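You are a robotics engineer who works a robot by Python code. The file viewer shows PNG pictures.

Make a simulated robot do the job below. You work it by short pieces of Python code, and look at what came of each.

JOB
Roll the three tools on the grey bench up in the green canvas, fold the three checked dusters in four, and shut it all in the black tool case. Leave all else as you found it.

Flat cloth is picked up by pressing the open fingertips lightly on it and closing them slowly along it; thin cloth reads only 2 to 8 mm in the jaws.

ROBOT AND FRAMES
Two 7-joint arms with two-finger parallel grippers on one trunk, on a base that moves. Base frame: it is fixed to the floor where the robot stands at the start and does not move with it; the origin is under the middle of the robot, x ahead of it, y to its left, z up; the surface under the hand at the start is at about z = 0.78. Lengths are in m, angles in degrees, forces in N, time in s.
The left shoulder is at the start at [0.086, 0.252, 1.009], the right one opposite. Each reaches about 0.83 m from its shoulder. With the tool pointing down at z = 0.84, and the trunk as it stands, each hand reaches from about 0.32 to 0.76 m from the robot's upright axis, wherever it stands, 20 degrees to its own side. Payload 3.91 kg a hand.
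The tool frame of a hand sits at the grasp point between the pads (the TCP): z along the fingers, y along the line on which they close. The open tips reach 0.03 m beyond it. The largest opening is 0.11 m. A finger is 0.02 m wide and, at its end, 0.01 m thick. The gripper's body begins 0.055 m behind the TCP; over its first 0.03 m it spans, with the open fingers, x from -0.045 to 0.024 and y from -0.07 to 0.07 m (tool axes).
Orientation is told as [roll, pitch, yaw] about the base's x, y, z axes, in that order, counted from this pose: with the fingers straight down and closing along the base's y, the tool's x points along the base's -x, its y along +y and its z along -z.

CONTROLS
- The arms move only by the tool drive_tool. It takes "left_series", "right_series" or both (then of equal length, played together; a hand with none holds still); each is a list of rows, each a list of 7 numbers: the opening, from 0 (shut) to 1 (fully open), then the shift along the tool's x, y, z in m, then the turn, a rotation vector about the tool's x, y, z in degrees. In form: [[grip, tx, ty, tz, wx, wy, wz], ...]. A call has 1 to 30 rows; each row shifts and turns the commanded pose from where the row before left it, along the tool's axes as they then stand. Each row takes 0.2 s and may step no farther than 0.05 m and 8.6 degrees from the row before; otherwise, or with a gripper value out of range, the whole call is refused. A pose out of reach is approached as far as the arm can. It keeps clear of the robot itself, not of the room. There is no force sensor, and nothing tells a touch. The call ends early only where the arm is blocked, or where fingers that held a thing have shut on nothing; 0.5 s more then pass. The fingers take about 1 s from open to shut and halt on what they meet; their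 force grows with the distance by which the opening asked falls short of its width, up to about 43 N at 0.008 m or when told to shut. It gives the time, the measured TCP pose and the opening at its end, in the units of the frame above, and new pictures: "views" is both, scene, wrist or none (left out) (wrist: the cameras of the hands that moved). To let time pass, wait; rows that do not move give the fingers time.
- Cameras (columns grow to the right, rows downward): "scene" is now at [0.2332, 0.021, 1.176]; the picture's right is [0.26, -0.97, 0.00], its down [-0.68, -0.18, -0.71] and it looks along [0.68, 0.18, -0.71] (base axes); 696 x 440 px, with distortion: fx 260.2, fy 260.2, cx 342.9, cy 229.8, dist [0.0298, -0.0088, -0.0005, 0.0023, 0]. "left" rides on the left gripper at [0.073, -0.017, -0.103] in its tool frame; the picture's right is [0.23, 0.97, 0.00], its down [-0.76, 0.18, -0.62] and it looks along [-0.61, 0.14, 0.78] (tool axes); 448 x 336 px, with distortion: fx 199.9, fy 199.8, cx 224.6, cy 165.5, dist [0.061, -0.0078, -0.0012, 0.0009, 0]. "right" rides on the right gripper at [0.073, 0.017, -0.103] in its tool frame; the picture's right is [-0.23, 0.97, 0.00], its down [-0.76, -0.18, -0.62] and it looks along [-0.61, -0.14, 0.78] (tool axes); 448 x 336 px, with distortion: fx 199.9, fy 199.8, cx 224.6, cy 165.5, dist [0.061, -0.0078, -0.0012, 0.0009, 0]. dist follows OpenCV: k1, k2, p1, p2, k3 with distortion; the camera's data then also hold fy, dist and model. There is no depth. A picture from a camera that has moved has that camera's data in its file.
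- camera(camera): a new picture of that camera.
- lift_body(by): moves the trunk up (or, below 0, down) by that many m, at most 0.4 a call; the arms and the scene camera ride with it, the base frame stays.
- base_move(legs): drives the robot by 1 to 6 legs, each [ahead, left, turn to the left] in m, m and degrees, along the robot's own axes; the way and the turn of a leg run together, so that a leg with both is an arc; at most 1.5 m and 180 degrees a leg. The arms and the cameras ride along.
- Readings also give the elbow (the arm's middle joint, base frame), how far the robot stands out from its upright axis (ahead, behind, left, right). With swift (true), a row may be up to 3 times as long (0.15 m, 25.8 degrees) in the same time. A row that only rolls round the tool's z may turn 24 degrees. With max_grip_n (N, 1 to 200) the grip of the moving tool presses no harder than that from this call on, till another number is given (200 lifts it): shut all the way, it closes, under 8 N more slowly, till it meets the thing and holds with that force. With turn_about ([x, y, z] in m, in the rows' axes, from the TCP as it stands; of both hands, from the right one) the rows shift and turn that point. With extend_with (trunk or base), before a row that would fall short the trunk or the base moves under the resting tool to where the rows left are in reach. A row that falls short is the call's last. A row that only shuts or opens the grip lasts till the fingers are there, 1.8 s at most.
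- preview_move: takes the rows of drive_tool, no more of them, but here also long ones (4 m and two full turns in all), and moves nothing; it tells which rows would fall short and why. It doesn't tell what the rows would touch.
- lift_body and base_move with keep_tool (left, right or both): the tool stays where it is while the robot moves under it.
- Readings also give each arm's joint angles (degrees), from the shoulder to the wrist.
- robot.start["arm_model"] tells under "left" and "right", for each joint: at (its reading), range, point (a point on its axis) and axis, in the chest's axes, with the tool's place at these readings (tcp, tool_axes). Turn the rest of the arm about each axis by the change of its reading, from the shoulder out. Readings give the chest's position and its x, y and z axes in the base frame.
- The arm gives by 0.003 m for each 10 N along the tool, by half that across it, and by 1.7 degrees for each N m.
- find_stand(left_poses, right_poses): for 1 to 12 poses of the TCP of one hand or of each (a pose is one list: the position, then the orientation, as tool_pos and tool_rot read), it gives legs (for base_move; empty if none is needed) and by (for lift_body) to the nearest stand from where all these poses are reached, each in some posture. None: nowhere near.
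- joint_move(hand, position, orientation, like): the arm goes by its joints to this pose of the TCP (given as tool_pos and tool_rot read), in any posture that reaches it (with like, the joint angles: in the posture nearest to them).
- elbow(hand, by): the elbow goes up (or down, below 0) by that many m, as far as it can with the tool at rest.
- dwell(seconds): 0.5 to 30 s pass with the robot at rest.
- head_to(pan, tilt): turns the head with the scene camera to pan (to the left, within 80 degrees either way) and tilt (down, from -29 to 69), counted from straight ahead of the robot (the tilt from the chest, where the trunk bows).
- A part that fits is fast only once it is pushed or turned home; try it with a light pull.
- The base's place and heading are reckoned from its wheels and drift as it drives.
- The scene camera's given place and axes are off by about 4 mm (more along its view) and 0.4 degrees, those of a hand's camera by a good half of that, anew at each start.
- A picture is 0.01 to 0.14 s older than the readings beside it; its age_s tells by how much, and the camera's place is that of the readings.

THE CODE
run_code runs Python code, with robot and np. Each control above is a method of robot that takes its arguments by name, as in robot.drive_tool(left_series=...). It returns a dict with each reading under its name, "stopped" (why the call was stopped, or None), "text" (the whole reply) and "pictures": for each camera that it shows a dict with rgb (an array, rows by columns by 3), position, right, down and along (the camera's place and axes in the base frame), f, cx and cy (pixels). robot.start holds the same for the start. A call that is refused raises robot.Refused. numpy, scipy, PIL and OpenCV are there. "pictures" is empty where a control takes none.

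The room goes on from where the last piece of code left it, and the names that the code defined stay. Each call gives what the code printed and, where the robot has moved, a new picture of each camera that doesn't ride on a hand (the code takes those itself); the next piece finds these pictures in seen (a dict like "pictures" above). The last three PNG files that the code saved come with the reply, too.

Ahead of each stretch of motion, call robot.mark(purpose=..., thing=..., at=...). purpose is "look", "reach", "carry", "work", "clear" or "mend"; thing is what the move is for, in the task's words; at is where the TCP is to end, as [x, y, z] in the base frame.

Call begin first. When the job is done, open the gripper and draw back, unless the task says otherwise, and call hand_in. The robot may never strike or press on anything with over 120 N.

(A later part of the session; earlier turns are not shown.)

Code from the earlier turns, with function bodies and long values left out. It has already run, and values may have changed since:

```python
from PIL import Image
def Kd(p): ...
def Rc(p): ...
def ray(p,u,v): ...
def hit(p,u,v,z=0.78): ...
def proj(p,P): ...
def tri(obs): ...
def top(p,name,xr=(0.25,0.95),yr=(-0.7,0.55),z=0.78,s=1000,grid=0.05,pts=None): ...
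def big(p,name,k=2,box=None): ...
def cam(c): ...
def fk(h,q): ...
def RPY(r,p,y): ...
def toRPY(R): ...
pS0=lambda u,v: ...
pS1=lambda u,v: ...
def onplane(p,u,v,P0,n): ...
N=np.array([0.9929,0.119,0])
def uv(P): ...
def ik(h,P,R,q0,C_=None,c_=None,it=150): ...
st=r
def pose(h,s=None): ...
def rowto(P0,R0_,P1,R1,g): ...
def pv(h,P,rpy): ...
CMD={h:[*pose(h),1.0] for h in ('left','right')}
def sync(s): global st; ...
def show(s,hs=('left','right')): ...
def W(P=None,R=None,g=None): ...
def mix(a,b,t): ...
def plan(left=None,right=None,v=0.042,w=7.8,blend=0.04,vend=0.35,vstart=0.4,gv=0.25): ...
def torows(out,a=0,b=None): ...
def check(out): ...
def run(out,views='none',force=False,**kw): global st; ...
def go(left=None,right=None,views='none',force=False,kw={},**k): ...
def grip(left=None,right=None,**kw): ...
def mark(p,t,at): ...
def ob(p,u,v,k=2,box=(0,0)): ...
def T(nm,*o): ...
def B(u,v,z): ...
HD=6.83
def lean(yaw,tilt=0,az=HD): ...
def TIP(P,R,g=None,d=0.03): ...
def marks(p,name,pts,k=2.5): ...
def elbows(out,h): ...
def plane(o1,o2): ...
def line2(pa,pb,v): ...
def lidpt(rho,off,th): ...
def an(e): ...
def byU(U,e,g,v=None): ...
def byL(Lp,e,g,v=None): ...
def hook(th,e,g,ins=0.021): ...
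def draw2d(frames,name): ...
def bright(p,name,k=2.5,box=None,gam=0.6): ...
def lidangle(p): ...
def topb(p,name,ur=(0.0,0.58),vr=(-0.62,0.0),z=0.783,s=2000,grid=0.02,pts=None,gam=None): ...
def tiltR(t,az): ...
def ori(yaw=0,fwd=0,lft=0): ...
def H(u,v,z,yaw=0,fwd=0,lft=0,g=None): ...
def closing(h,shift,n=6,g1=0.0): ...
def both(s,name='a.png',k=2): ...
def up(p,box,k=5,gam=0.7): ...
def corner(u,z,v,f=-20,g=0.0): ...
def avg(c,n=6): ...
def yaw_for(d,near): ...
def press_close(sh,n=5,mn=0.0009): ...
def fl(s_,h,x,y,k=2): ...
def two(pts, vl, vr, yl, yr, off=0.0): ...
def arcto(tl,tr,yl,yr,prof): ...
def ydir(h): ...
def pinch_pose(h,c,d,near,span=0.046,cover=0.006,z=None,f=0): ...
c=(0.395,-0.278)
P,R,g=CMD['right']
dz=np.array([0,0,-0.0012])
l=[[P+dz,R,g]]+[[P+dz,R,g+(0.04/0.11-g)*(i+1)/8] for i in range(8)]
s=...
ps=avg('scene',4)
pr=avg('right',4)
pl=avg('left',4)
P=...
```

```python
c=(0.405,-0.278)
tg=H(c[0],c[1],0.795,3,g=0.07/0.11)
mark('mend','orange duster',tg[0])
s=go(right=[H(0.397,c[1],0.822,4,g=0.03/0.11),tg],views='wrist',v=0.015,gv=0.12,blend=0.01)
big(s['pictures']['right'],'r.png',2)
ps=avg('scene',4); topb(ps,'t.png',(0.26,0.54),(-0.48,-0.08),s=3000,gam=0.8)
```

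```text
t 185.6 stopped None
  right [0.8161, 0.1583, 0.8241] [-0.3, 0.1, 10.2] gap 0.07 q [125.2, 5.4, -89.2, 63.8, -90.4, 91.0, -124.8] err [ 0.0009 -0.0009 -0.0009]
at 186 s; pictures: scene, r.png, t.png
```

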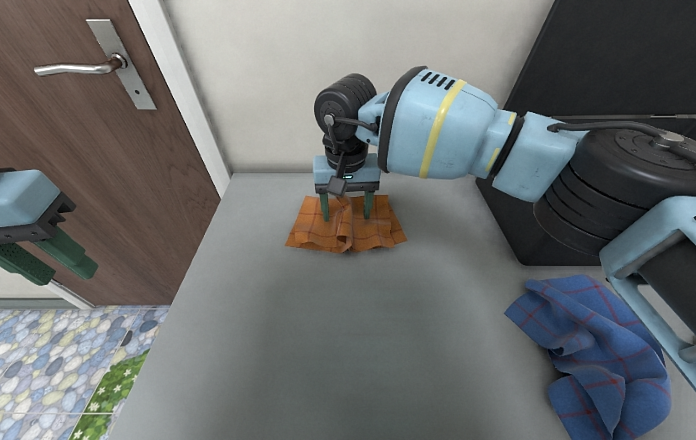

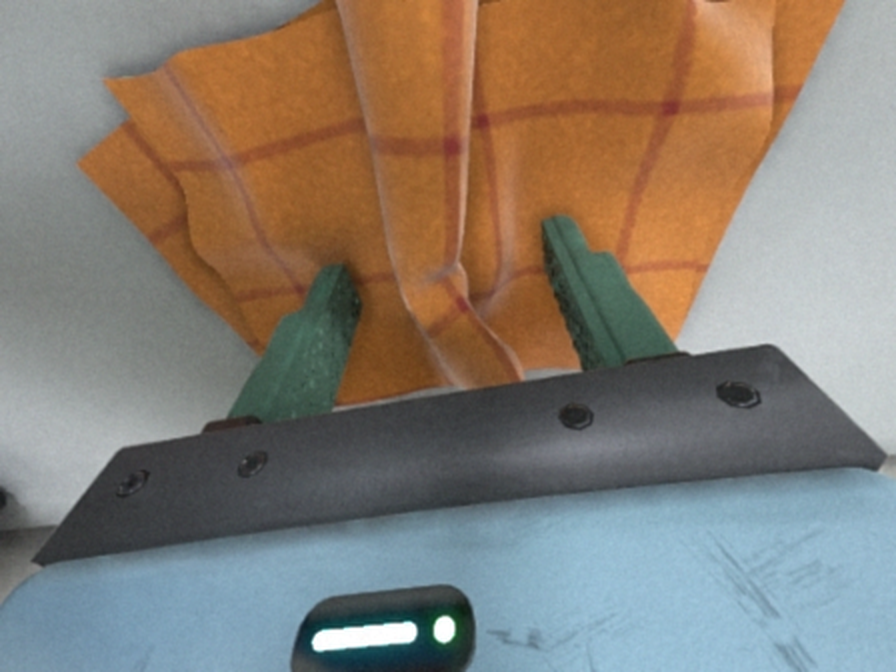

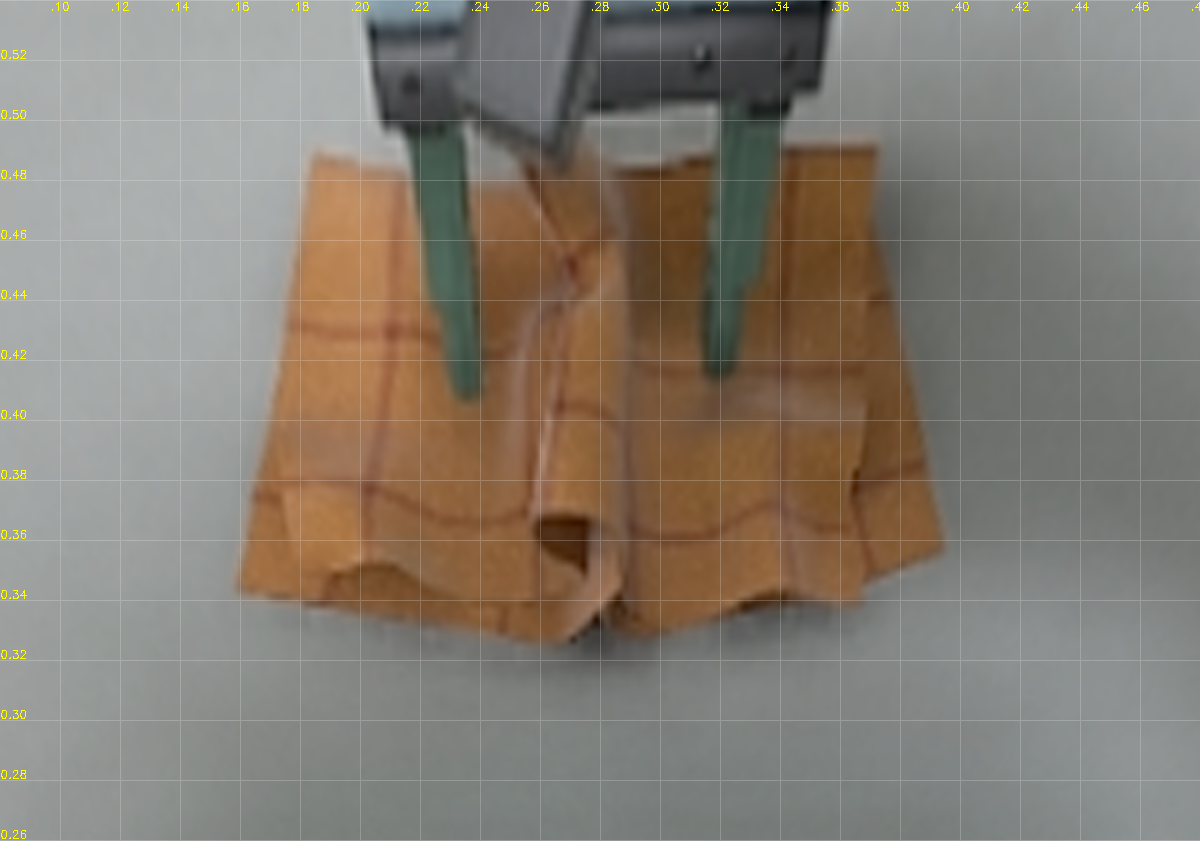

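```python
c=(0.398,-0.278)
tg=H(c[0],c[1],0.7795,2,g=0.058/0.11)
mark('mend','orange duster',tg[0])
s=go(right=[H(c[0],c[1],0.788,2,g=0.058/0.11),tg],v=0.015,blend=0.003,vend=0.2)
P,R,g=CMD['right']
l=[[P,R,g+(0.016/0.11-g)*(i+1)/9] for i in range(9)]
s=run({'right':l},views='wrist')
big(s['pictures']['right'],'r.png',2)
ps=avg('scene',4); topb(ps,'t.png',(0.26,0.54),(-0.48,-0.08),s=3000,gam=0.8)
```

```text
t 186.6 stopped None
  right [0.8088, 0.1582, 0.811] [-0.1, 0.0, 8.9] gap 0.058 q [124.0, 6.2, -89.8, 66.3, -91.2, 89.8, -121.9] err [ 0.0005 -0.0001  0.0015]
t 190.4 stopped None
  right [0.8088, 0.1578, 0.8109] [0.2, -0.2, 9.0] gap 0.0155 q [124.0, 6.6, -89.7, 66.8, -91.3, 89.4, -121.8] err [ 0.0005 -0.0005  0.0014]
at 190 s; pictures: scene, r.png, t.png
```

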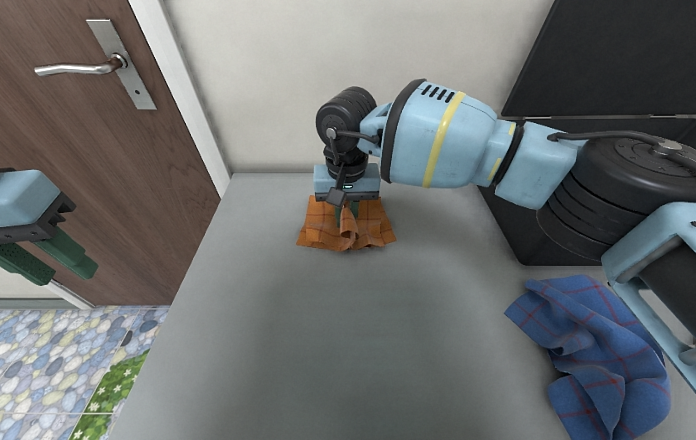

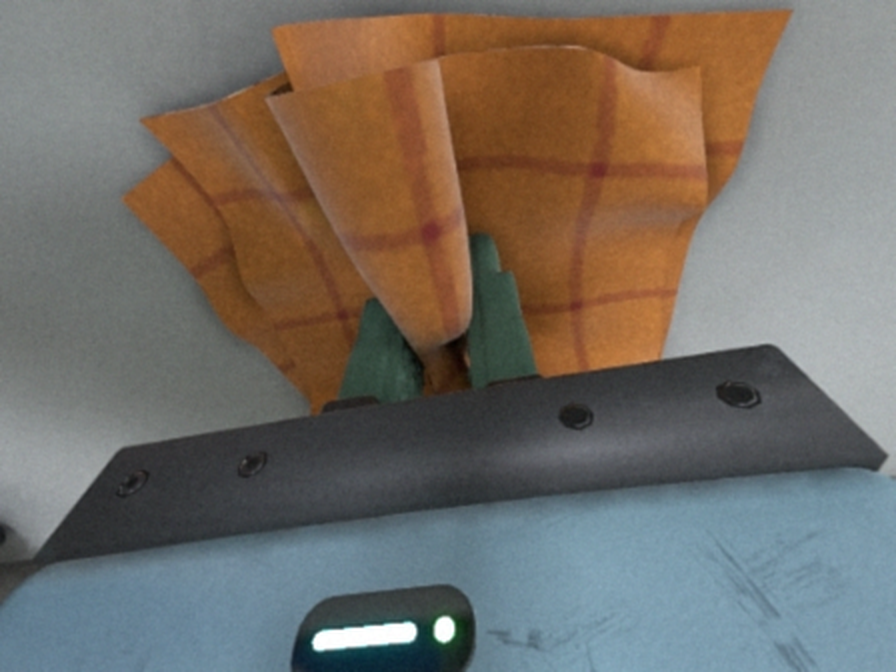

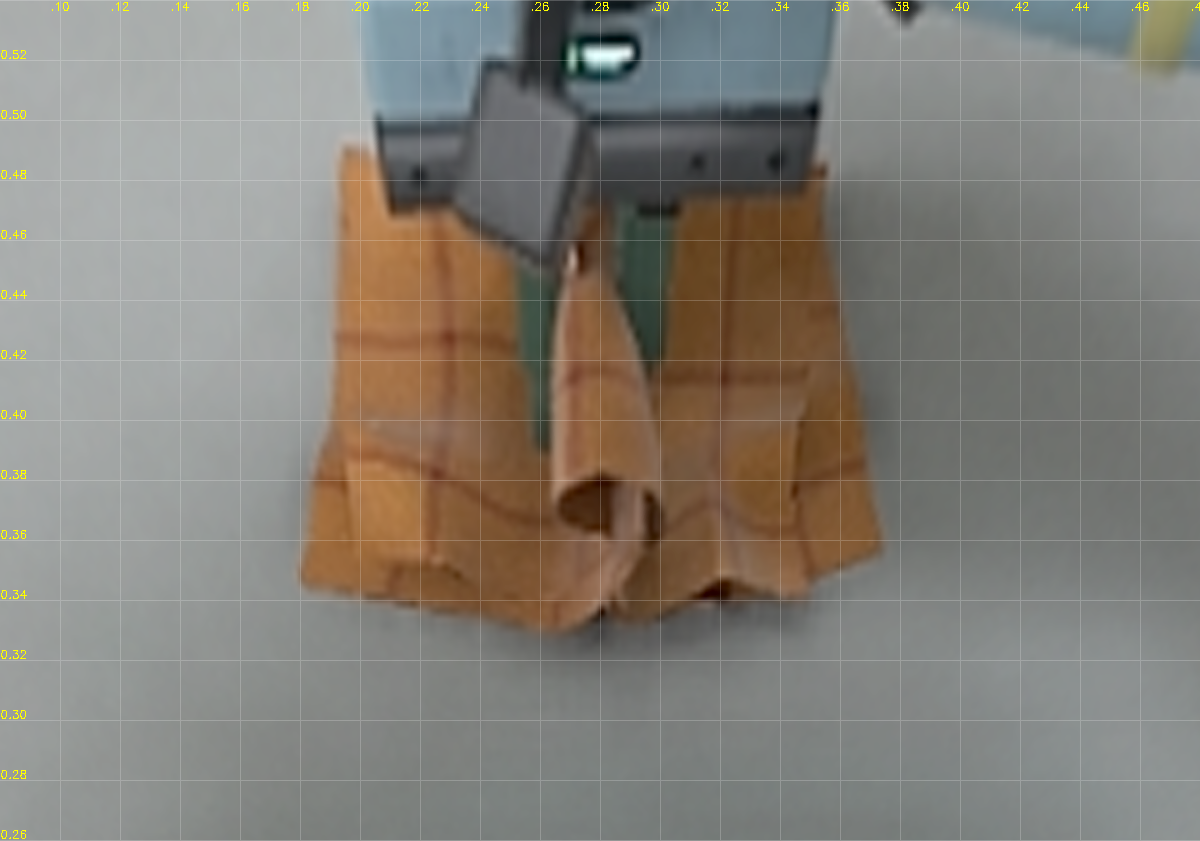

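```python
P,R,g=CMD['right']
s=run({'right':[[P+[0,0,0.0025],R,g],[P+[0,0,0.0025],R,0.0]]+[[P+[0,0,0.0025],R,0.0]]*3},max_grip_n=5)
tg=H(c[0],c[1],0.82,2,g=0)
mark('work','orange duster',tg[0])
s=go(right=[tg],views='wrist',v=0.012,vstart=0.3)
big(s['pictures']['right'],'r.png',2)
ps=avg('scene',4); big(ps,'s.png',4,(230,130,470,300))
```

```text
t 192.5 stopped None
  right [0.8088, 0.1577, 0.8119] [-0.1, 0.1, 9.0] gap 0.0045 q [124.1, 6.4, -89.7, 66.4, -91.1, 89.9, -122.0] err [ 0.0005 -0.0006 -0.0001]
t 193.9 stopped None
  right [0.8087, 0.1575, 0.8495] [-0.1, 0.1, 9.0] gap 0.0045 q [127.2, 6.3, -87.8, 66.3, -89.1, 93.1, -122.0] err [ 0.0004 -0.0008 -0.0005]
at 194 s; pictures: scene, r.png, s.png
```

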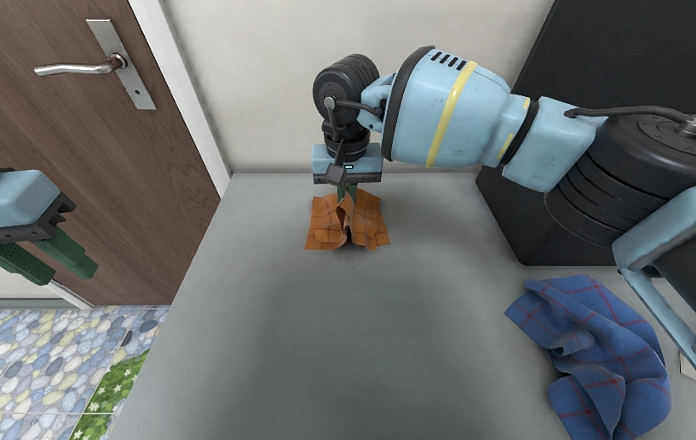

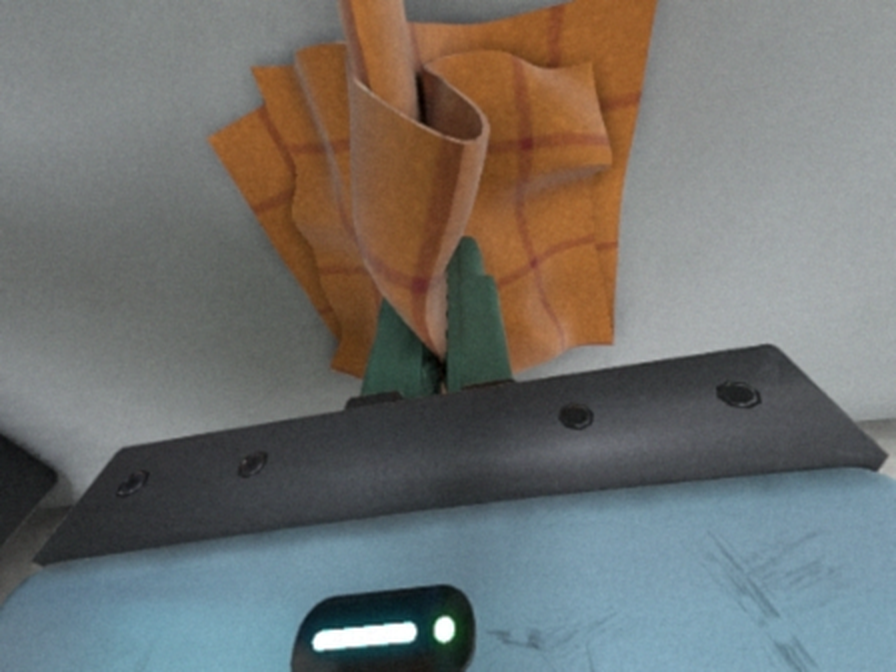

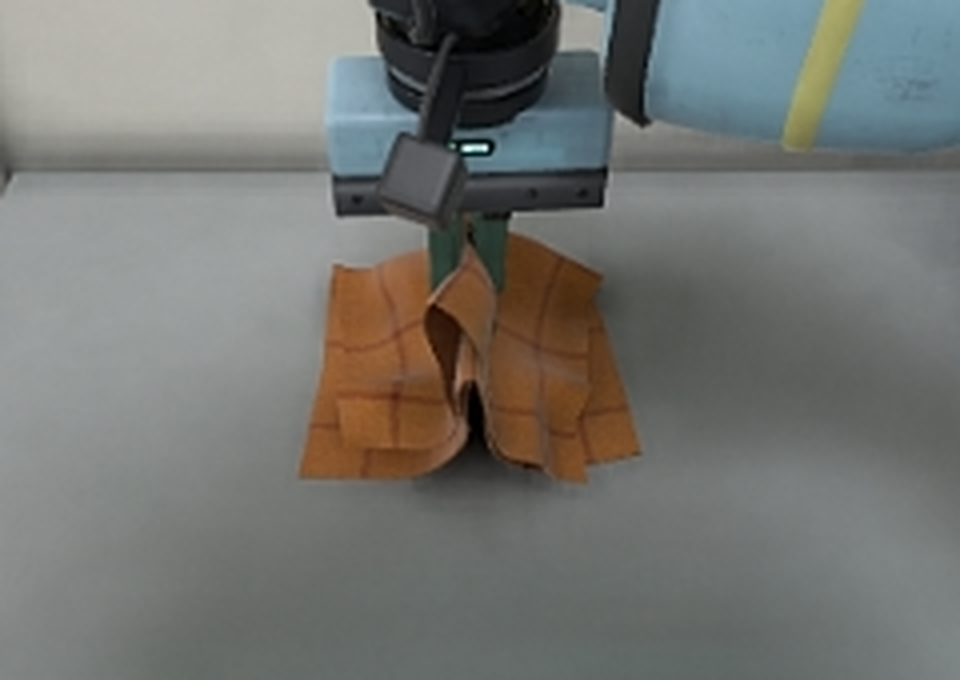

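```python
tg=H(c[0],c[1],0.85,2,g=0)
mark('work','orange duster',tg[0])
s=go(right=[tg],views='wrist',v=0.012,vstart=0.3)
big(s['pictures']['right'],'r.png',2)
ps=avg('scene',4); big(ps,'s.png',5,(250,130,450,290))
```

```text
t 194.9 stopped None
  right [0.8085, 0.1578, 0.8797] [0.0, 0.1, 9.0] gap 0.0045 q [129.7, 5.9, -86.3, 65.3, -87.5, 95.7, -122.4] err [ 0.0002 -0.0005 -0.0003]
at 195 s; pictures: scene, r.png, s.png
```

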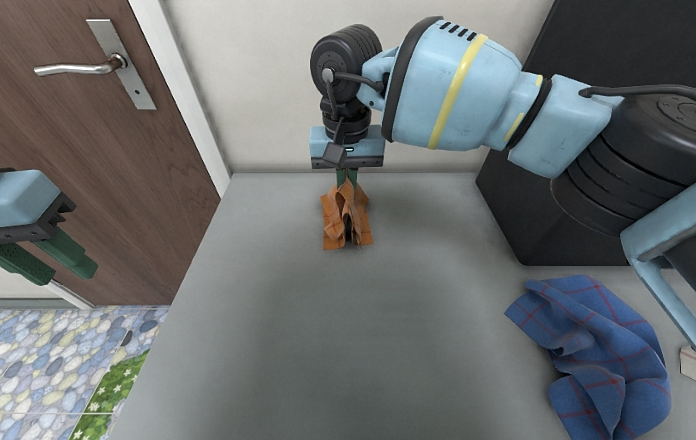

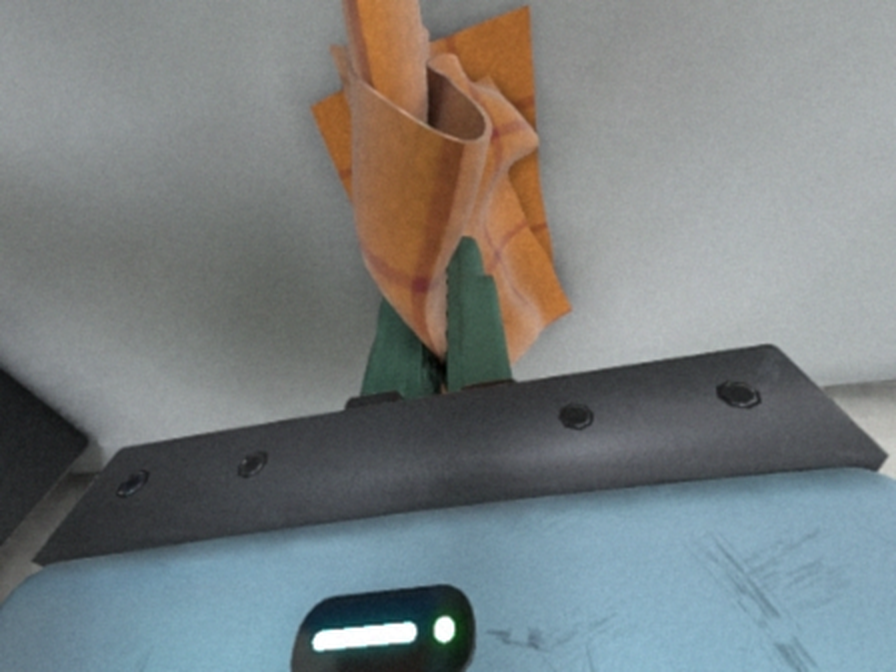

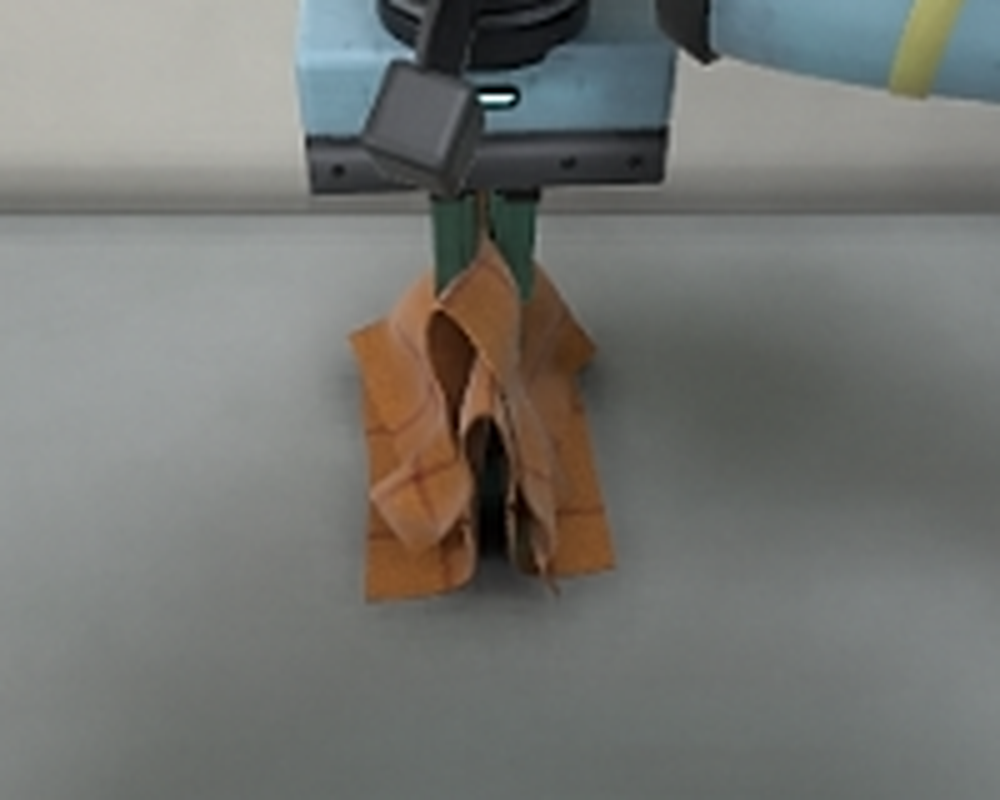

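```python
U=0.44
def lay_path(U,vt,sg,L=0.105,zf=0.784,l0=22,l1=32,f=0,yaw=0):
    # vt: touchdown v; sg=+1: hand then moves left (fingers lean right)
    return [H(U,vt,zf+L+0.02,yaw,f,-sg*l0),H(U,vt+sg*0.035,zf+L-0.018,yaw,f,-sg*(l0+2)),H(U,vt+sg*0.085,zf+0.04,yaw,f,-sg*(l1-2)),H(U,vt+sg*0.115,zf+0.012,yaw,f,-sg*l1)]
pre=[H(0.398,-0.28,0.93,2),H(0.39,-0.40,1.07,1,4,-5),H(0.39,-0.52,1.075,0,6,-12),H(0.41,-0.70,1.07,0,4,-22),H(0.43,-0.85,0.99,0,0,-26)]
for f in (0,4,8):
    o=plan(right=pre+lay_path(U,-0.925,1,f=f,l0=26),v=0.03)
    print(f,len(o['right']),check(o)[:600])
```

```text
0 34 right hand would fall short: row 11, 12, 13, 14, 15, 16 (row 11: joint 7 at its end (1 is at the shoulder); short by 0.023 m and 1.0 degrees; another posture of the arm reaches the last pose; with extend_with the robot looks for a place from which the rows are in reach)
4 34 right hand would fall short: row 11, 12, 13, 14, 15 (row 11: joint 7 at its end (1 is at the shoulder); short by 0.023 m and 1.0 degrees; another posture of the arm reaches the last pose; with extend_with the robot looks for a place from which the rows are in reach)
8 34 right hand would fall short: row 11, 12, 13, 14, 15 (row 11: joint 7 at its end (1 is at the shoulder); short by 0.023 m and 1.0 degrees; another posture of the arm reaches the last pose; with extend_with the robot looks for a place from which the rows are in reach)
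at 195 s; pictures: scene
```

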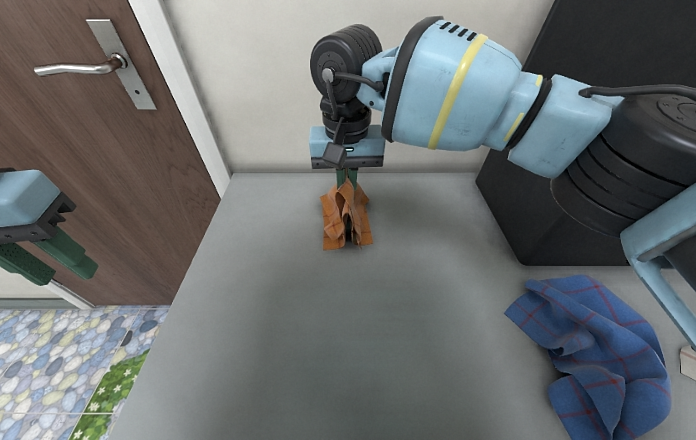

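```python
import itertools
for yw,f,lf in [(-10,4,-5),(-15,4,-5),(0,12,-5),(-10,10,-5),(-10,6,0),(-20,6,0),(0,10,5)]:
    pre=[H(0.398,-0.29,0.94,0),H(0.385,-0.42,1.07,yw,f,lf),H(0.385,-0.53,1.075,yw,f,lf-5),H(0.41,-0.70,1.07,yw/2,f/2,-20),H(0.43,-0.85,0.99,0,0,-26)]
    o=plan(right=pre+lay_path(U,-0.925,1,f=0,l0=26),v=0.03)
    print(yw,f,lf,len(o['right']),check(o)[:200])
```

```text
-10 4 -5 34 right hand would fall short: row 11, 12, 13, 14, 15, 16 (row 11: joint 7 at its end (1 is at the shoulder); short by 0.016 m and 1.0 degrees; another posture of the arm reaches the last pose; with ext
-15 4 -5 34 right hand would fall short: row 11, 12, 13, 14, 15, 16 (row 11: joint 7 at its end (1 is at the shoulder); short by 0.008 m and 1.0 degrees; another posture of the arm reaches the last pose; with ext
0 12 -5 34 right hand would fall short: row 11, 12, 13, 14, 15, 16 (row 11: joint 7 at its end (1 is at the shoulder); short by 0.02 m and 1.0 degrees; another posture of the arm reaches the last pose; with exte
-10 10 -5 34 right hand would fall short: row 11, 12, 13, 14, 15, 16 (row 11: joint 7 at its end (1 is at the shoulder); short by 0.006 m and 0.0 degrees; another posture of the arm reaches the last pose; with ext
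-10 6 0 34 right hand would fall short: row 11, 12, 13, 14, 15, 16 (row 11: joint 7 at its end (1 is at the shoulder); short by 0.012 m and 1.0 degrees; another posture of the arm reaches the last pose; with ext
-20 6 0 34 right hand would fall short: row 12, 13, 14, 15, 16 (row 12: joint 7 at its end (1 is at the shoulder); short by 0.056 m and 4.0 degrees; another posture of the arm reaches the last pose; with extend_
0 10 5 34 right hand would fall short: row 11, 12, 13, 14, 15 (row 11: joint 7 at its end (1 is at the shoulder); short by 0.025 m and 1.0 degrees; another posture of the arm reaches the last pose; with extend_
at 195 s; pictures: scene
```

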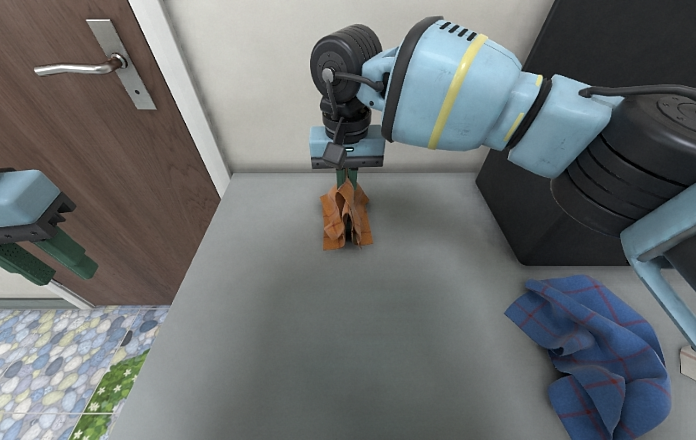

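```python
print([(j['range']) for j in robot.start['arm_model']['right']['joints']] if 'joints' in robot.start['arm_model']['right'] else robot.start['arm_model']['right'])
print(st["right joints allow a turn about the tool's z of"], st['trunk travel left (down, up)'], st['right_elbow'], uv(st['right_elbow']))
```

```text
{'at': [146.44, 25.35, -87.84, 96.17, -69.59, 98.28, -107.41], 'range': [[-66.0, 170.0], [-23.0, 147.0], [-147.0, 147.0], [2.0, 144.0], [-164.0, 164.0], [-115.0, 115.0], [-172.0, 172.0]], 'point': [[0.02, -0.182, 0.0], [0.02, -0.252, 0.0], [0.0699, -0.2948, 0.0752], [0.1924, -0.3674, 0.2619], [0.2227, -0.2845, 0.3145], [0.2541, -0.0873, 0.376], [0.286, -0.0868, 0.3312]], 'axis': [[0.0, -1.0, 0.0], [0.8333, 0.0, -0.5528], [0.4996, -0.4282, 0.753], [-0.8416, -0.0341, 0.539], [0.1502, 0.9439, 0.2942], [-0.7797, 0.2961, -0.5517], [0.5799, 0.0091, -0.8147]], 'slides': [False, False, False, False, False, False, False], 'tcp': [0.3643, -0.0856, 0.2212], 'tool_axes': [[-0.8147, -0.0033, -0.5799], [-0.008, 1.0, 0.0055], [0.5799, 0.0091, -0.8147]]}
[290.0, -50.0] [-0.269, 0.245] [0.6601, -0.11, 1.0381] [ 0.219  -0.5268  1.0381]
at 195 s; pictures: none, as the robot has not moved
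```

```python
np.set_printoptions(linewidth=200,suppress=True,precision=3)
for yw,f,lf in [(0,4,-5),(-35,6,0)]:
    pre=[H(0.398,-0.29,0.94,0),H(0.385,-0.42,1.07,yw,f,lf),H(0.385,-0.53,1.075,yw,f,lf-5),H(0.41,-0.70,1.07,yw,f/2,-20),H(0.43,-0.85,0.99,yw/2,0,-26)]
    o=plan(right=pre+lay_path(U,-0.925,1,f=0,l0=26),v=0.03)
    Eb=elbows(o,'right')
    for i in range(0,len(Eb),2): print(i+1,uv(o['right'][i][0]),Eb[i,:4],np.round(Eb[i,4:]))
    print(check(o)[:300])
```

```text
1 [ 0.398 -0.28   0.898] [ 0.218 -0.528  1.048  0.   ] [ 131.    6.  -86.   65.  -87.   97. -122.]
3 [ 0.398 -0.29   0.954] [ 0.213 -0.528  1.077  0.   ] [ 136.    6.  -83.   63.  -84.  102. -123.]
5 [ 0.394 -0.323  1.003] [ 0.206 -0.548  1.103  0.   ] [ 141.    9.  -82.   64.  -82.  107. -123.]
7 [ 0.389 -0.364  1.045] [ 0.196 -0.574  1.124  0.   ] [ 145.   14.  -81.   66.  -82.  111. -126.]
9 [ 0.385 -0.407  1.086] [ 0.178 -0.598  1.153  0.   ] [ 151.   18.  -84.   66.  -78.  113. -130.]
11 [ 0.383 -0.463  1.102] [ 0.158 -0.63   1.171  0.   ] [ 156.   24.  -91.   68.  -76.  113. -135.]
13 [ 0.384 -0.522  1.104] [ 0.141 -0.66   1.176  0.   ] [ 159.   29.  -97.   69.  -76.  113. -142.]
15 [ 0.392 -0.581  1.102] [ 0.13  -0.679  1.177  0.   ] [ 161.   33. -102.   67.  -79.  113. -150.]
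17 [ 0.401 -0.639  1.1  ] [ 0.124 -0.691  1.174  0.   ] [ 161.   35. -106.   62.  -84.  113. -159.]
19 [ 0.41  -0.697  1.091] [ 0.122 -0.701  1.166  0.   ] [ 161.   37. -109.   58.  -89.  111. -167.]
21 [ 0.418 -0.749  1.065] [ 0.112 -0.719  1.158  0.009] [ 161.   41. -116.   58.  -90.  105. -170.]
23 [ 0.425 -0.801  1.037] [ 0.103 -0.734  1.152  0.025] [ 162.   43. -125.   60.  -90.   98. -170.]
25 [ 0.432 -0.849  1.003] [ 0.096 -0.739  1.154  0.039] [ 165.   44. -140.   60.  -86.   88. -170.]
27 [ 0.437 -0.889  0.96 ] [ 0.098 -0.748  1.137  0.048] [ 162.   46. -144.   58.  -87.   80. -170.]
29 [ 0.44  -0.886  0.909] [ 0.112 -0.749  1.108  0.034] [ 154.   46. -139.   57.  -90.   78. -170.]
31 [ 0.44  -0.844  0.868] [ 0.132 -0.735  1.088  0.006] [ 148.   43. -135.   56.  -90.   79. -170.]
33 [ 0.44  -0.805  0.831] [ 0.144 -0.724  1.079  0.   ] [ 145.   41. -136.   60.  -91.   78. -163.]
right hand would fall short: row 11, 12, 13, 14, 15, 16 (row 11: joint 7 at its end (1 is at the shoulder); short by 0.038 m and 2.0 degrees; another posture of the arm reaches the last pose; with extend_with the robot looks for a place from which the rows are in reach)
1 [ 0.398 -0.28   0.898] [ 0.218 -0.528  1.048  0.   ] [ 131.    6.  -86.   65.  -87.   97. -122.]
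3 [ 0.398 -0.29   0.954] [ 0.213 -0.529  1.077  0.   ] [ 136.    6.  -83.   63.  -84.  102. -122.]
5 [ 0.394 -0.323  1.003] [ 0.205 -0.555  1.101  0.   ] [ 140.   11.  -81.   65.  -82.  105. -114.]
7 [ 0.389 -0.365  1.044] [ 0.194 -0.587  1.121  0.   ] [ 144.   16.  -80.   69.  -81.  108. -105.]
9 [ 0.384 -0.408  1.085] [ 0.18  -0.614  1.14   0.   ] [148.  21. -79.  69. -80. 111. -97.]
11 [ 0.382 -0.463  1.102] [ 0.163 -0.646  1.15   0.   ] [151.  27. -82.  71. -79. 113. -98.]
13 [ 0.383 -0.523  1.104] [ 0.144 -0.675  1.158  0.   ] [ 155.   32.  -89.   71.  -79.  113. -105.]
15 [ 0.391 -0.581  1.103] [ 0.13  -0.691  1.165  0.   ] [ 158.   35.  -96.   68.  -81.  113. -113.]
17 [ 0.4  -0.64  1.1 ] [ 0.123 -0.698  1.167  0.   ] [ 160.   37. -103.   64.  -85.  113. -123.]
19 [ 0.41  -0.697  1.091] [ 0.121 -0.706  1.161  0.   ] [ 160.   38. -106.   59.  -91.  112. -133.]
21 [ 0.417 -0.75   1.065] [ 0.121 -0.717  1.147  0.   ] [ 157.   40. -109.   55.  -95.  108. -145.]
23 [ 0.425 -0.801  1.037] [ 0.125 -0.723  1.131  0.   ] [ 154.   42. -111.   49.  -98.  104. -158.]
25 [ 0.432 -0.849  1.003] [ 0.126 -0.723  1.128  0.003] [ 155.   41. -126.   44.  -90.   94. -170.]
27 [ 0.437 -0.889  0.96 ] [ 0.107 -0.748  1.121  0.034] [ 157.   46. -135.   54.  -90.   84. -170.]
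29 [ 0.44  -0.886  0.909] [ 0.112 -0.749  1.108  0.034] [ 154.   46. -139.   57.  -90.   78. -170.]
31 [ 0.44  -0.844  0.867] [ 0.132 -0.735  1.088  0.006] [ 148.   43. -135.   56.  -90.   79. -170.]
33 [ 0.44  -0.805  0.831] [ 0.144 -0.724  1.079  0.   ] [ 145.   41. -136.   60.  -91.   78. -163.]
right hand would fall short: row 13, 14, 15 (row 13: joint 7 at its end (1 is at the shoulder); short by 0.026 m and 4.0 degrees; another posture of the arm reaches the last pose; with extend_with the robot looks for a place from which the rows are in reach)
at 195 s; pictures: scene
```

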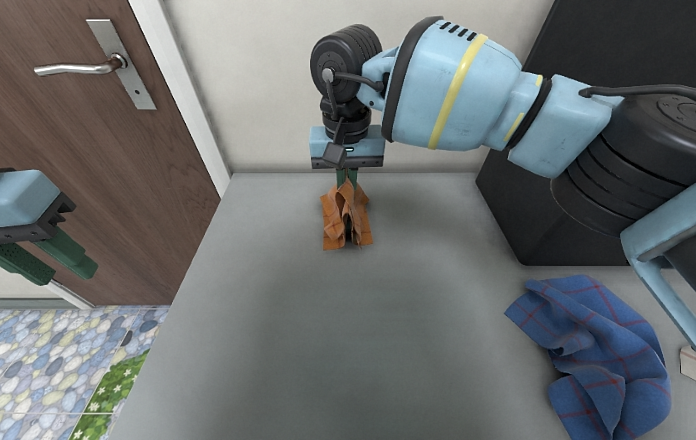

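```python
def lay_path(U,vt,sg,L=0.105,zf=0.784,l0=22,l1=32,f=0,y0=0,y1=0):
    return [H(U,vt,zf+L+0.02,y0,f,-sg*l0),H(U,vt+sg*0.035,zf+L-0.018,y0*.75+y1*.25,f,-sg*(l0+2)),H(U,vt+sg*0.085,zf+0.04,y0*.3+y1*.7,f,-sg*(l1-2)),H(U,vt+sg*0.115,zf+0.012,y1,f,-sg*l1)]
for vt,y0,y1,l0 in [(-0.915,-14,-2,26),(-0.915,-10,0,26),(-0.915,-18,-4,26),(-0.90,-8,0,26),(-0.90,-12,0,26),(-0.915,-12,0,18)]:
    pre=[H(0.398,-0.29,0.94,0),H(0.385,-0.42,1.07,-4,4,-3),H(0.385,-0.53,1.075,-8,6,-8),H(0.41,-0.70,1.07,-12,3,-18),H(0.43,-0.85,0.99,y0-1,0,-l0)]
    o=plan(right=pre+lay_path(U,vt,1,f=0,l0=l0,y0=y0,y1=y1),v=0.035)
    print(vt,y0,y1,l0,len(o['right']),check(o)[:150])
```

```text
-0.915 -14 -2 26 29 right hand would fall short: row 23 (row 23: joint 7 at its end (1 is at the shoulder); short by 0.033 m and 1.0 degrees; another posture of the arm r
-0.915 -10 0 26 29 right hand would fall short: row 21, 22, 23 (row 21: joint 7 at its end (1 is at the shoulder); short by 0.009 m and 0.0 degrees; another posture of t
-0.915 -18 -4 26 29 every row is in reach
-0.9 -8 0 26 29 right hand would fall short: row 21, 22, 23 (row 21: joint 7 at its end (1 is at the shoulder); short by 0.02 m and 1.0 degrees; another posture of th
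-0.9 -12 0 26 29 right hand would fall short: row 22, 23 (row 22: joint 7 at its end (1 is at the shoulder); short by 0.01 m and 0.0 degrees; another posture of the ar
-0.915 -12 0 18 29 right hand would fall short: row 20, 21, 22, 23 (row 20: joint 7 at its end (1 is at the shoulder); short by 0.005 m and 0.0 degrees; another posture
at 195 s; pictures: scene
```

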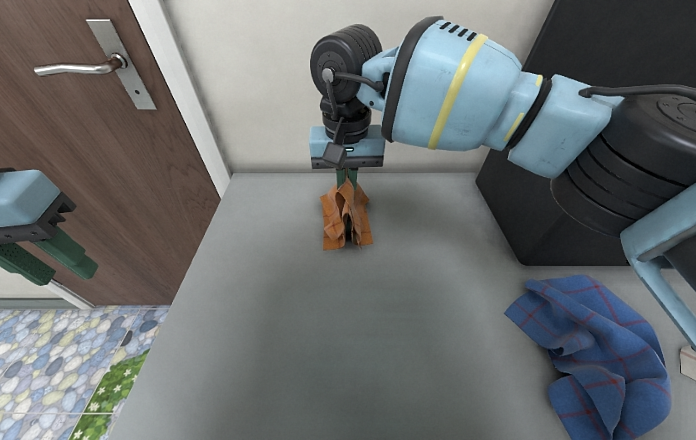

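```python
tg=H(0.392,-0.33,0.97,-2,1,0)
mark('carry','orange duster',tg[0])
s=go(right=[H(0.398,-0.28,0.905,2),tg],views='wrist',v=0.022,vstart=0.3,blend=0.03)
big(s['pictures']['right'],'r.png',2)
ps=avg('scene',4); big(ps,'s.png',5,(280,80,480,270))
```

```text
t 197.1 stopped None
  right [0.8084, 0.1051, 0.9997] [0.1, -0.8, 5.0] gap 0.0045 q [142.9, 12.1, -86.2, 66.6, -77.5, 102.9, -121.6] err [ 0.    -0.001 -0.   ]
at 198 s; pictures: scene, r.png, s.png
```

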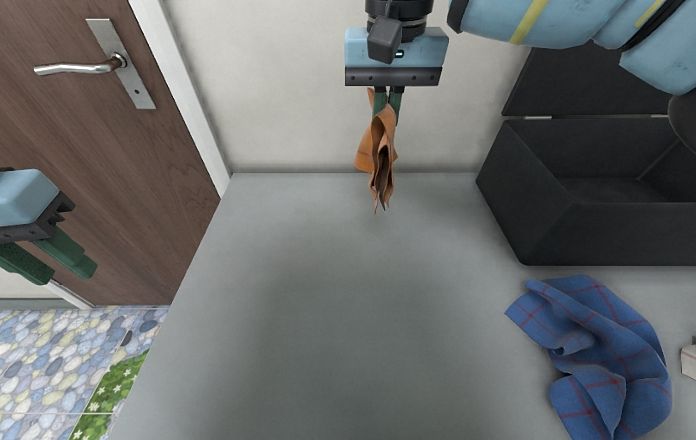

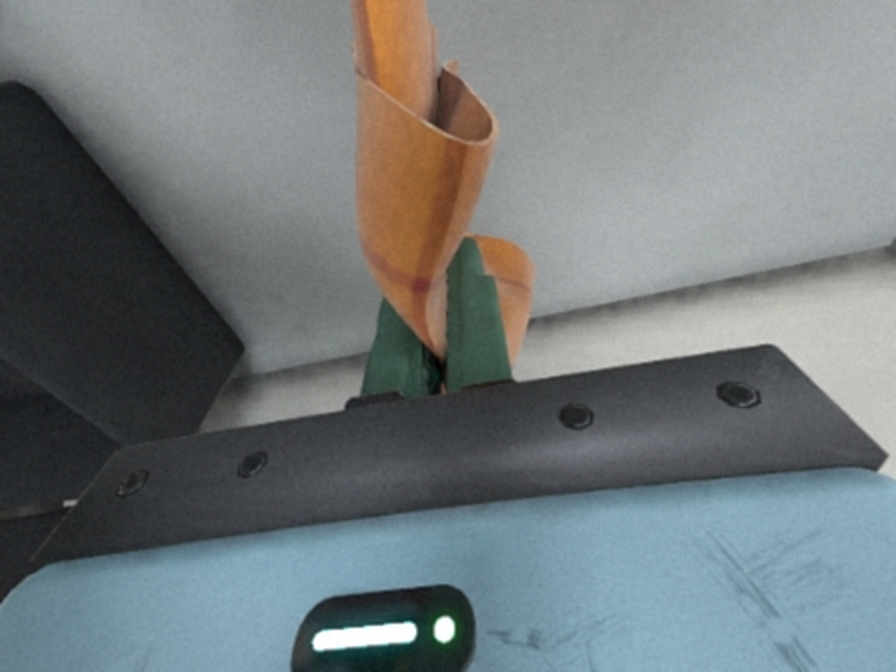

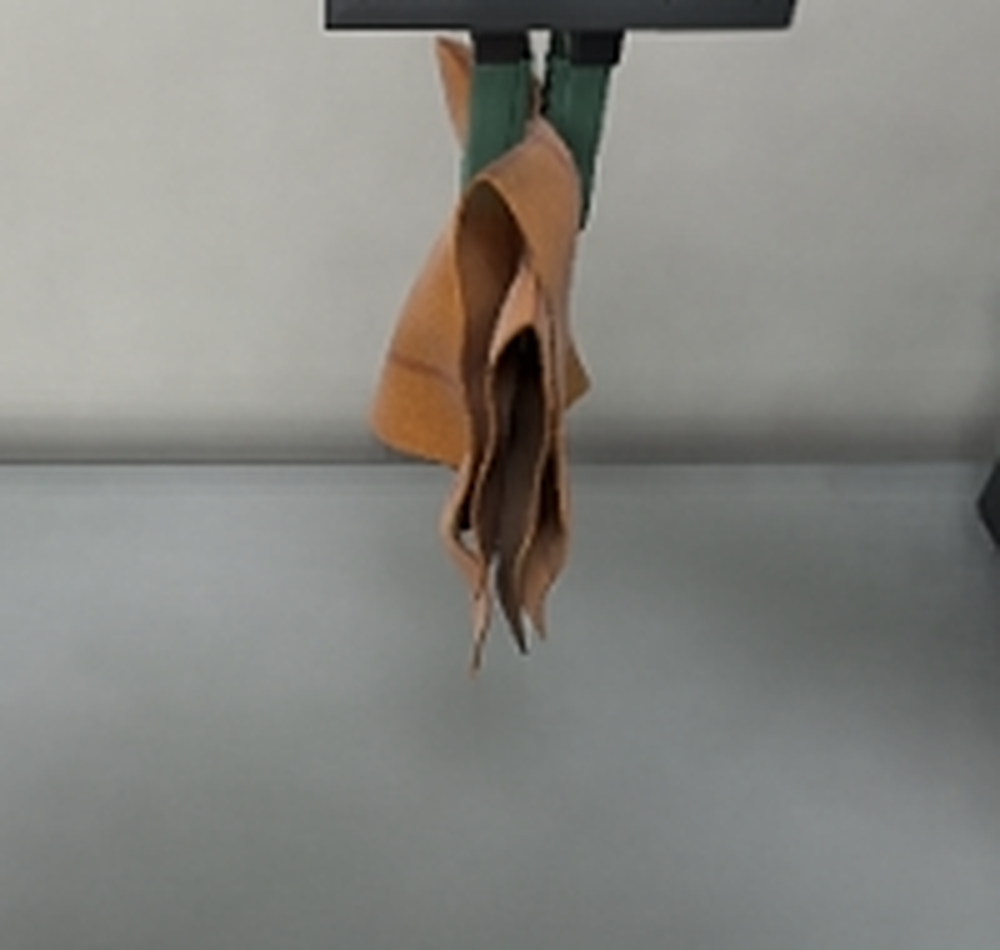

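```python
for px in [(475,675),(525,652),(543,638)]:
    p_,x,y=ob(ps,*px,5,(280,80)); print(uv(onplane(p_,x,y,B(0.335,0,0),N)))
def HL(u,v,z,y,l,g=None,f=0):  # l>0: fingers point along -tool y (to the right at yaw 0)
    return TIP(B(u,v,z),tiltR(f,HD+y)@lean(HD+y,l,HD+y-90),g)
pre=[HL(0.385,-0.43,1.075,-4,3,f=4),HL(0.385,-0.53,1.08,-8,8,f=5),HL(0.40,-0.70,1.075,-14,16,f=3),HL(0.41,-0.86,1.0,-18,22),HL(0.412,-0.90,0.925,-18,24)]
lay=[HL(0.42,-0.872,0.88,-16,26),HL(0.432,-0.825,0.826,-10,30),HL(0.438,-0.795,0.797,-5,32)]
o=plan(right=pre+lay,v=0.036); print(len(o['right']),check(o)[:200])
o=plan(right=pre,v=0.03,vstart=0.3); print(len(o['right']),check(o)[:200])
Eb=elbows(o,'right'); print(Eb[::3])
```

```text
[ 0.335 -0.322  0.873]
[ 0.335 -0.337  0.883]
[ 0.335 -0.342  0.889]
25 right hand would fall short: row 17, 18 (row 17: joint 7 at its end (1 is at the shoulder); short by 0.026 m and 1.0 degrees; another posture of the arm reaches the last pose; with extend_with the rob
24 right hand would fall short: row 20, 21 (row 20: joint 7 at its end (1 is at the shoulder); short by 0.016 m and 1.0 degrees; another posture of the arm reaches the last pose; with extend_with the rob
[[   0.199   -0.569    1.117    0.     143.912   13.113  -86.051   67.094  -77.33   103.932 -121.613]
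 [   0.181   -0.599    1.146    0.     149.732   18.368  -85.051   66.895  -76.544  110.234 -125.132]
 [   0.155   -0.637    1.172    0.     156.508   25.193  -91.287   66.969  -75.038  113.    -130.818]
 [   0.131   -0.673    1.18     0.     161.29    31.743 -101.248   66.312  -75.785  113.    -138.303]
 [   0.119   -0.689    1.181    0.     163.656   34.654 -110.374   59.119  -78.967  112.963 -149.24 ]
 [   0.121   -0.702    1.166    0.     161.474   37.046 -114.923   50.492  -84.97   111.527 -159.955]
 [   0.131   -0.709    1.141    0.002  156.354   38.382 -117.832   40.028  -89.999  107.245 -170.   ]
 [   0.126   -0.73     1.114    0.014  152.539   42.647 -123.963   41.087  -89.999   98.299 -170.   ]]
at 198 s; pictures: scene
```

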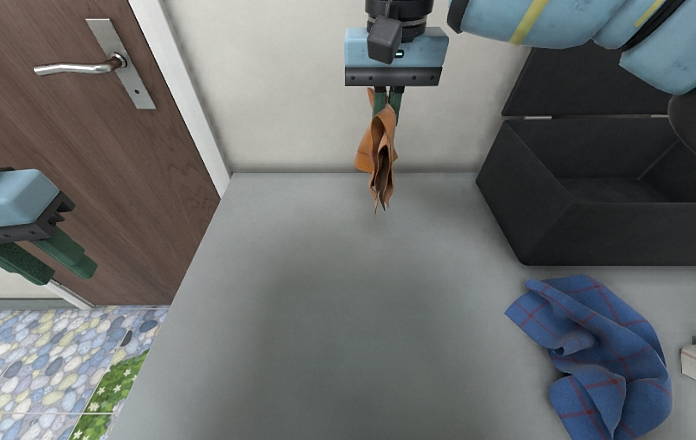

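```python
def pth(vt,y0,l0,f,u0):
    pre=[HL(0.385,-0.43,1.065,-4,3,f=4),HL(0.385,-0.53,1.07,-8,8,f=5),HL(0.395,-0.70,1.065,-14,16,f=4),HL(u0-0.003,vt+0.04,0.99,y0,l0-2,f=f),HL(u0,vt,0.915,y0,l0,f=f)]
    lay=[HL(u0+0.008,vt+0.03,0.872,y0+2,l0+2,f=f),HL(u0+0.021,vt+0.076,0.824,y0*0.6,30,f=f/2),HL(u0+0.028,vt+0.105,0.797,y0*0.3,32)]
    return pre,lay
for a in [(-0.90,-18,24,4,0.41),(-0.90,-21,24,2,0.41),(-0.89,-18,26,2,0.41),(-0.90,-20,28,3,0.41),(-0.90,-16,28,5,0.412)]:
    pre,lay=pth(*a); o=plan(right=pre+lay,v=0.034); print(a,len(o['right']),check(o)[:120])
```

```text
(-0.9, -18, 24, 4, 0.41) 26 every row is in reach
(-0.9, -21, 24, 2, 0.41) 26 every row is in reach
(-0.89, -18, 26, 2, 0.41) 25 every row is in reach
(-0.9, -20, 28, 3, 0.41) 25 every row is in reach
(-0.9, -16, 28, 5, 0.412) 25 every row is in reach
at 198 s; pictures: scene
```

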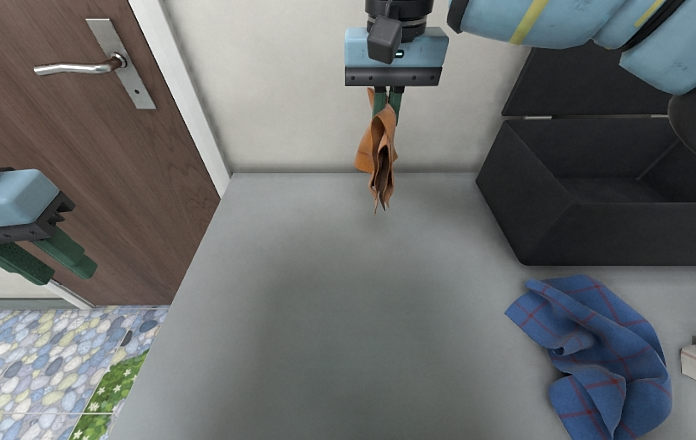

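```python
pre,lay=pth(-0.90,-18,24,4,0.41)
mark('carry','orange duster',lay[-1][0])
s=go(right=pre,views='wrist',v=0.03,vstart=0.3)
big(s['pictures']['right'],'r.png',2.5)
s2=robot.head_to(pan=-35,tilt=42); sync(s2)
ps=avg('scene',4); bright(ps,'s.png',2)
```

```text
t 202.8 stopped None
  right [0.895, -0.446, 0.9425] [-24.0, -4.0, -11.0] gap 0.0045 q [144.3, 46.8, -110.5, 41.6, -101.1, 95.8, -170.5] err [ 0.    -0.001  0.   ]
at 205 s; pictures: scene, r.png, s.png
```

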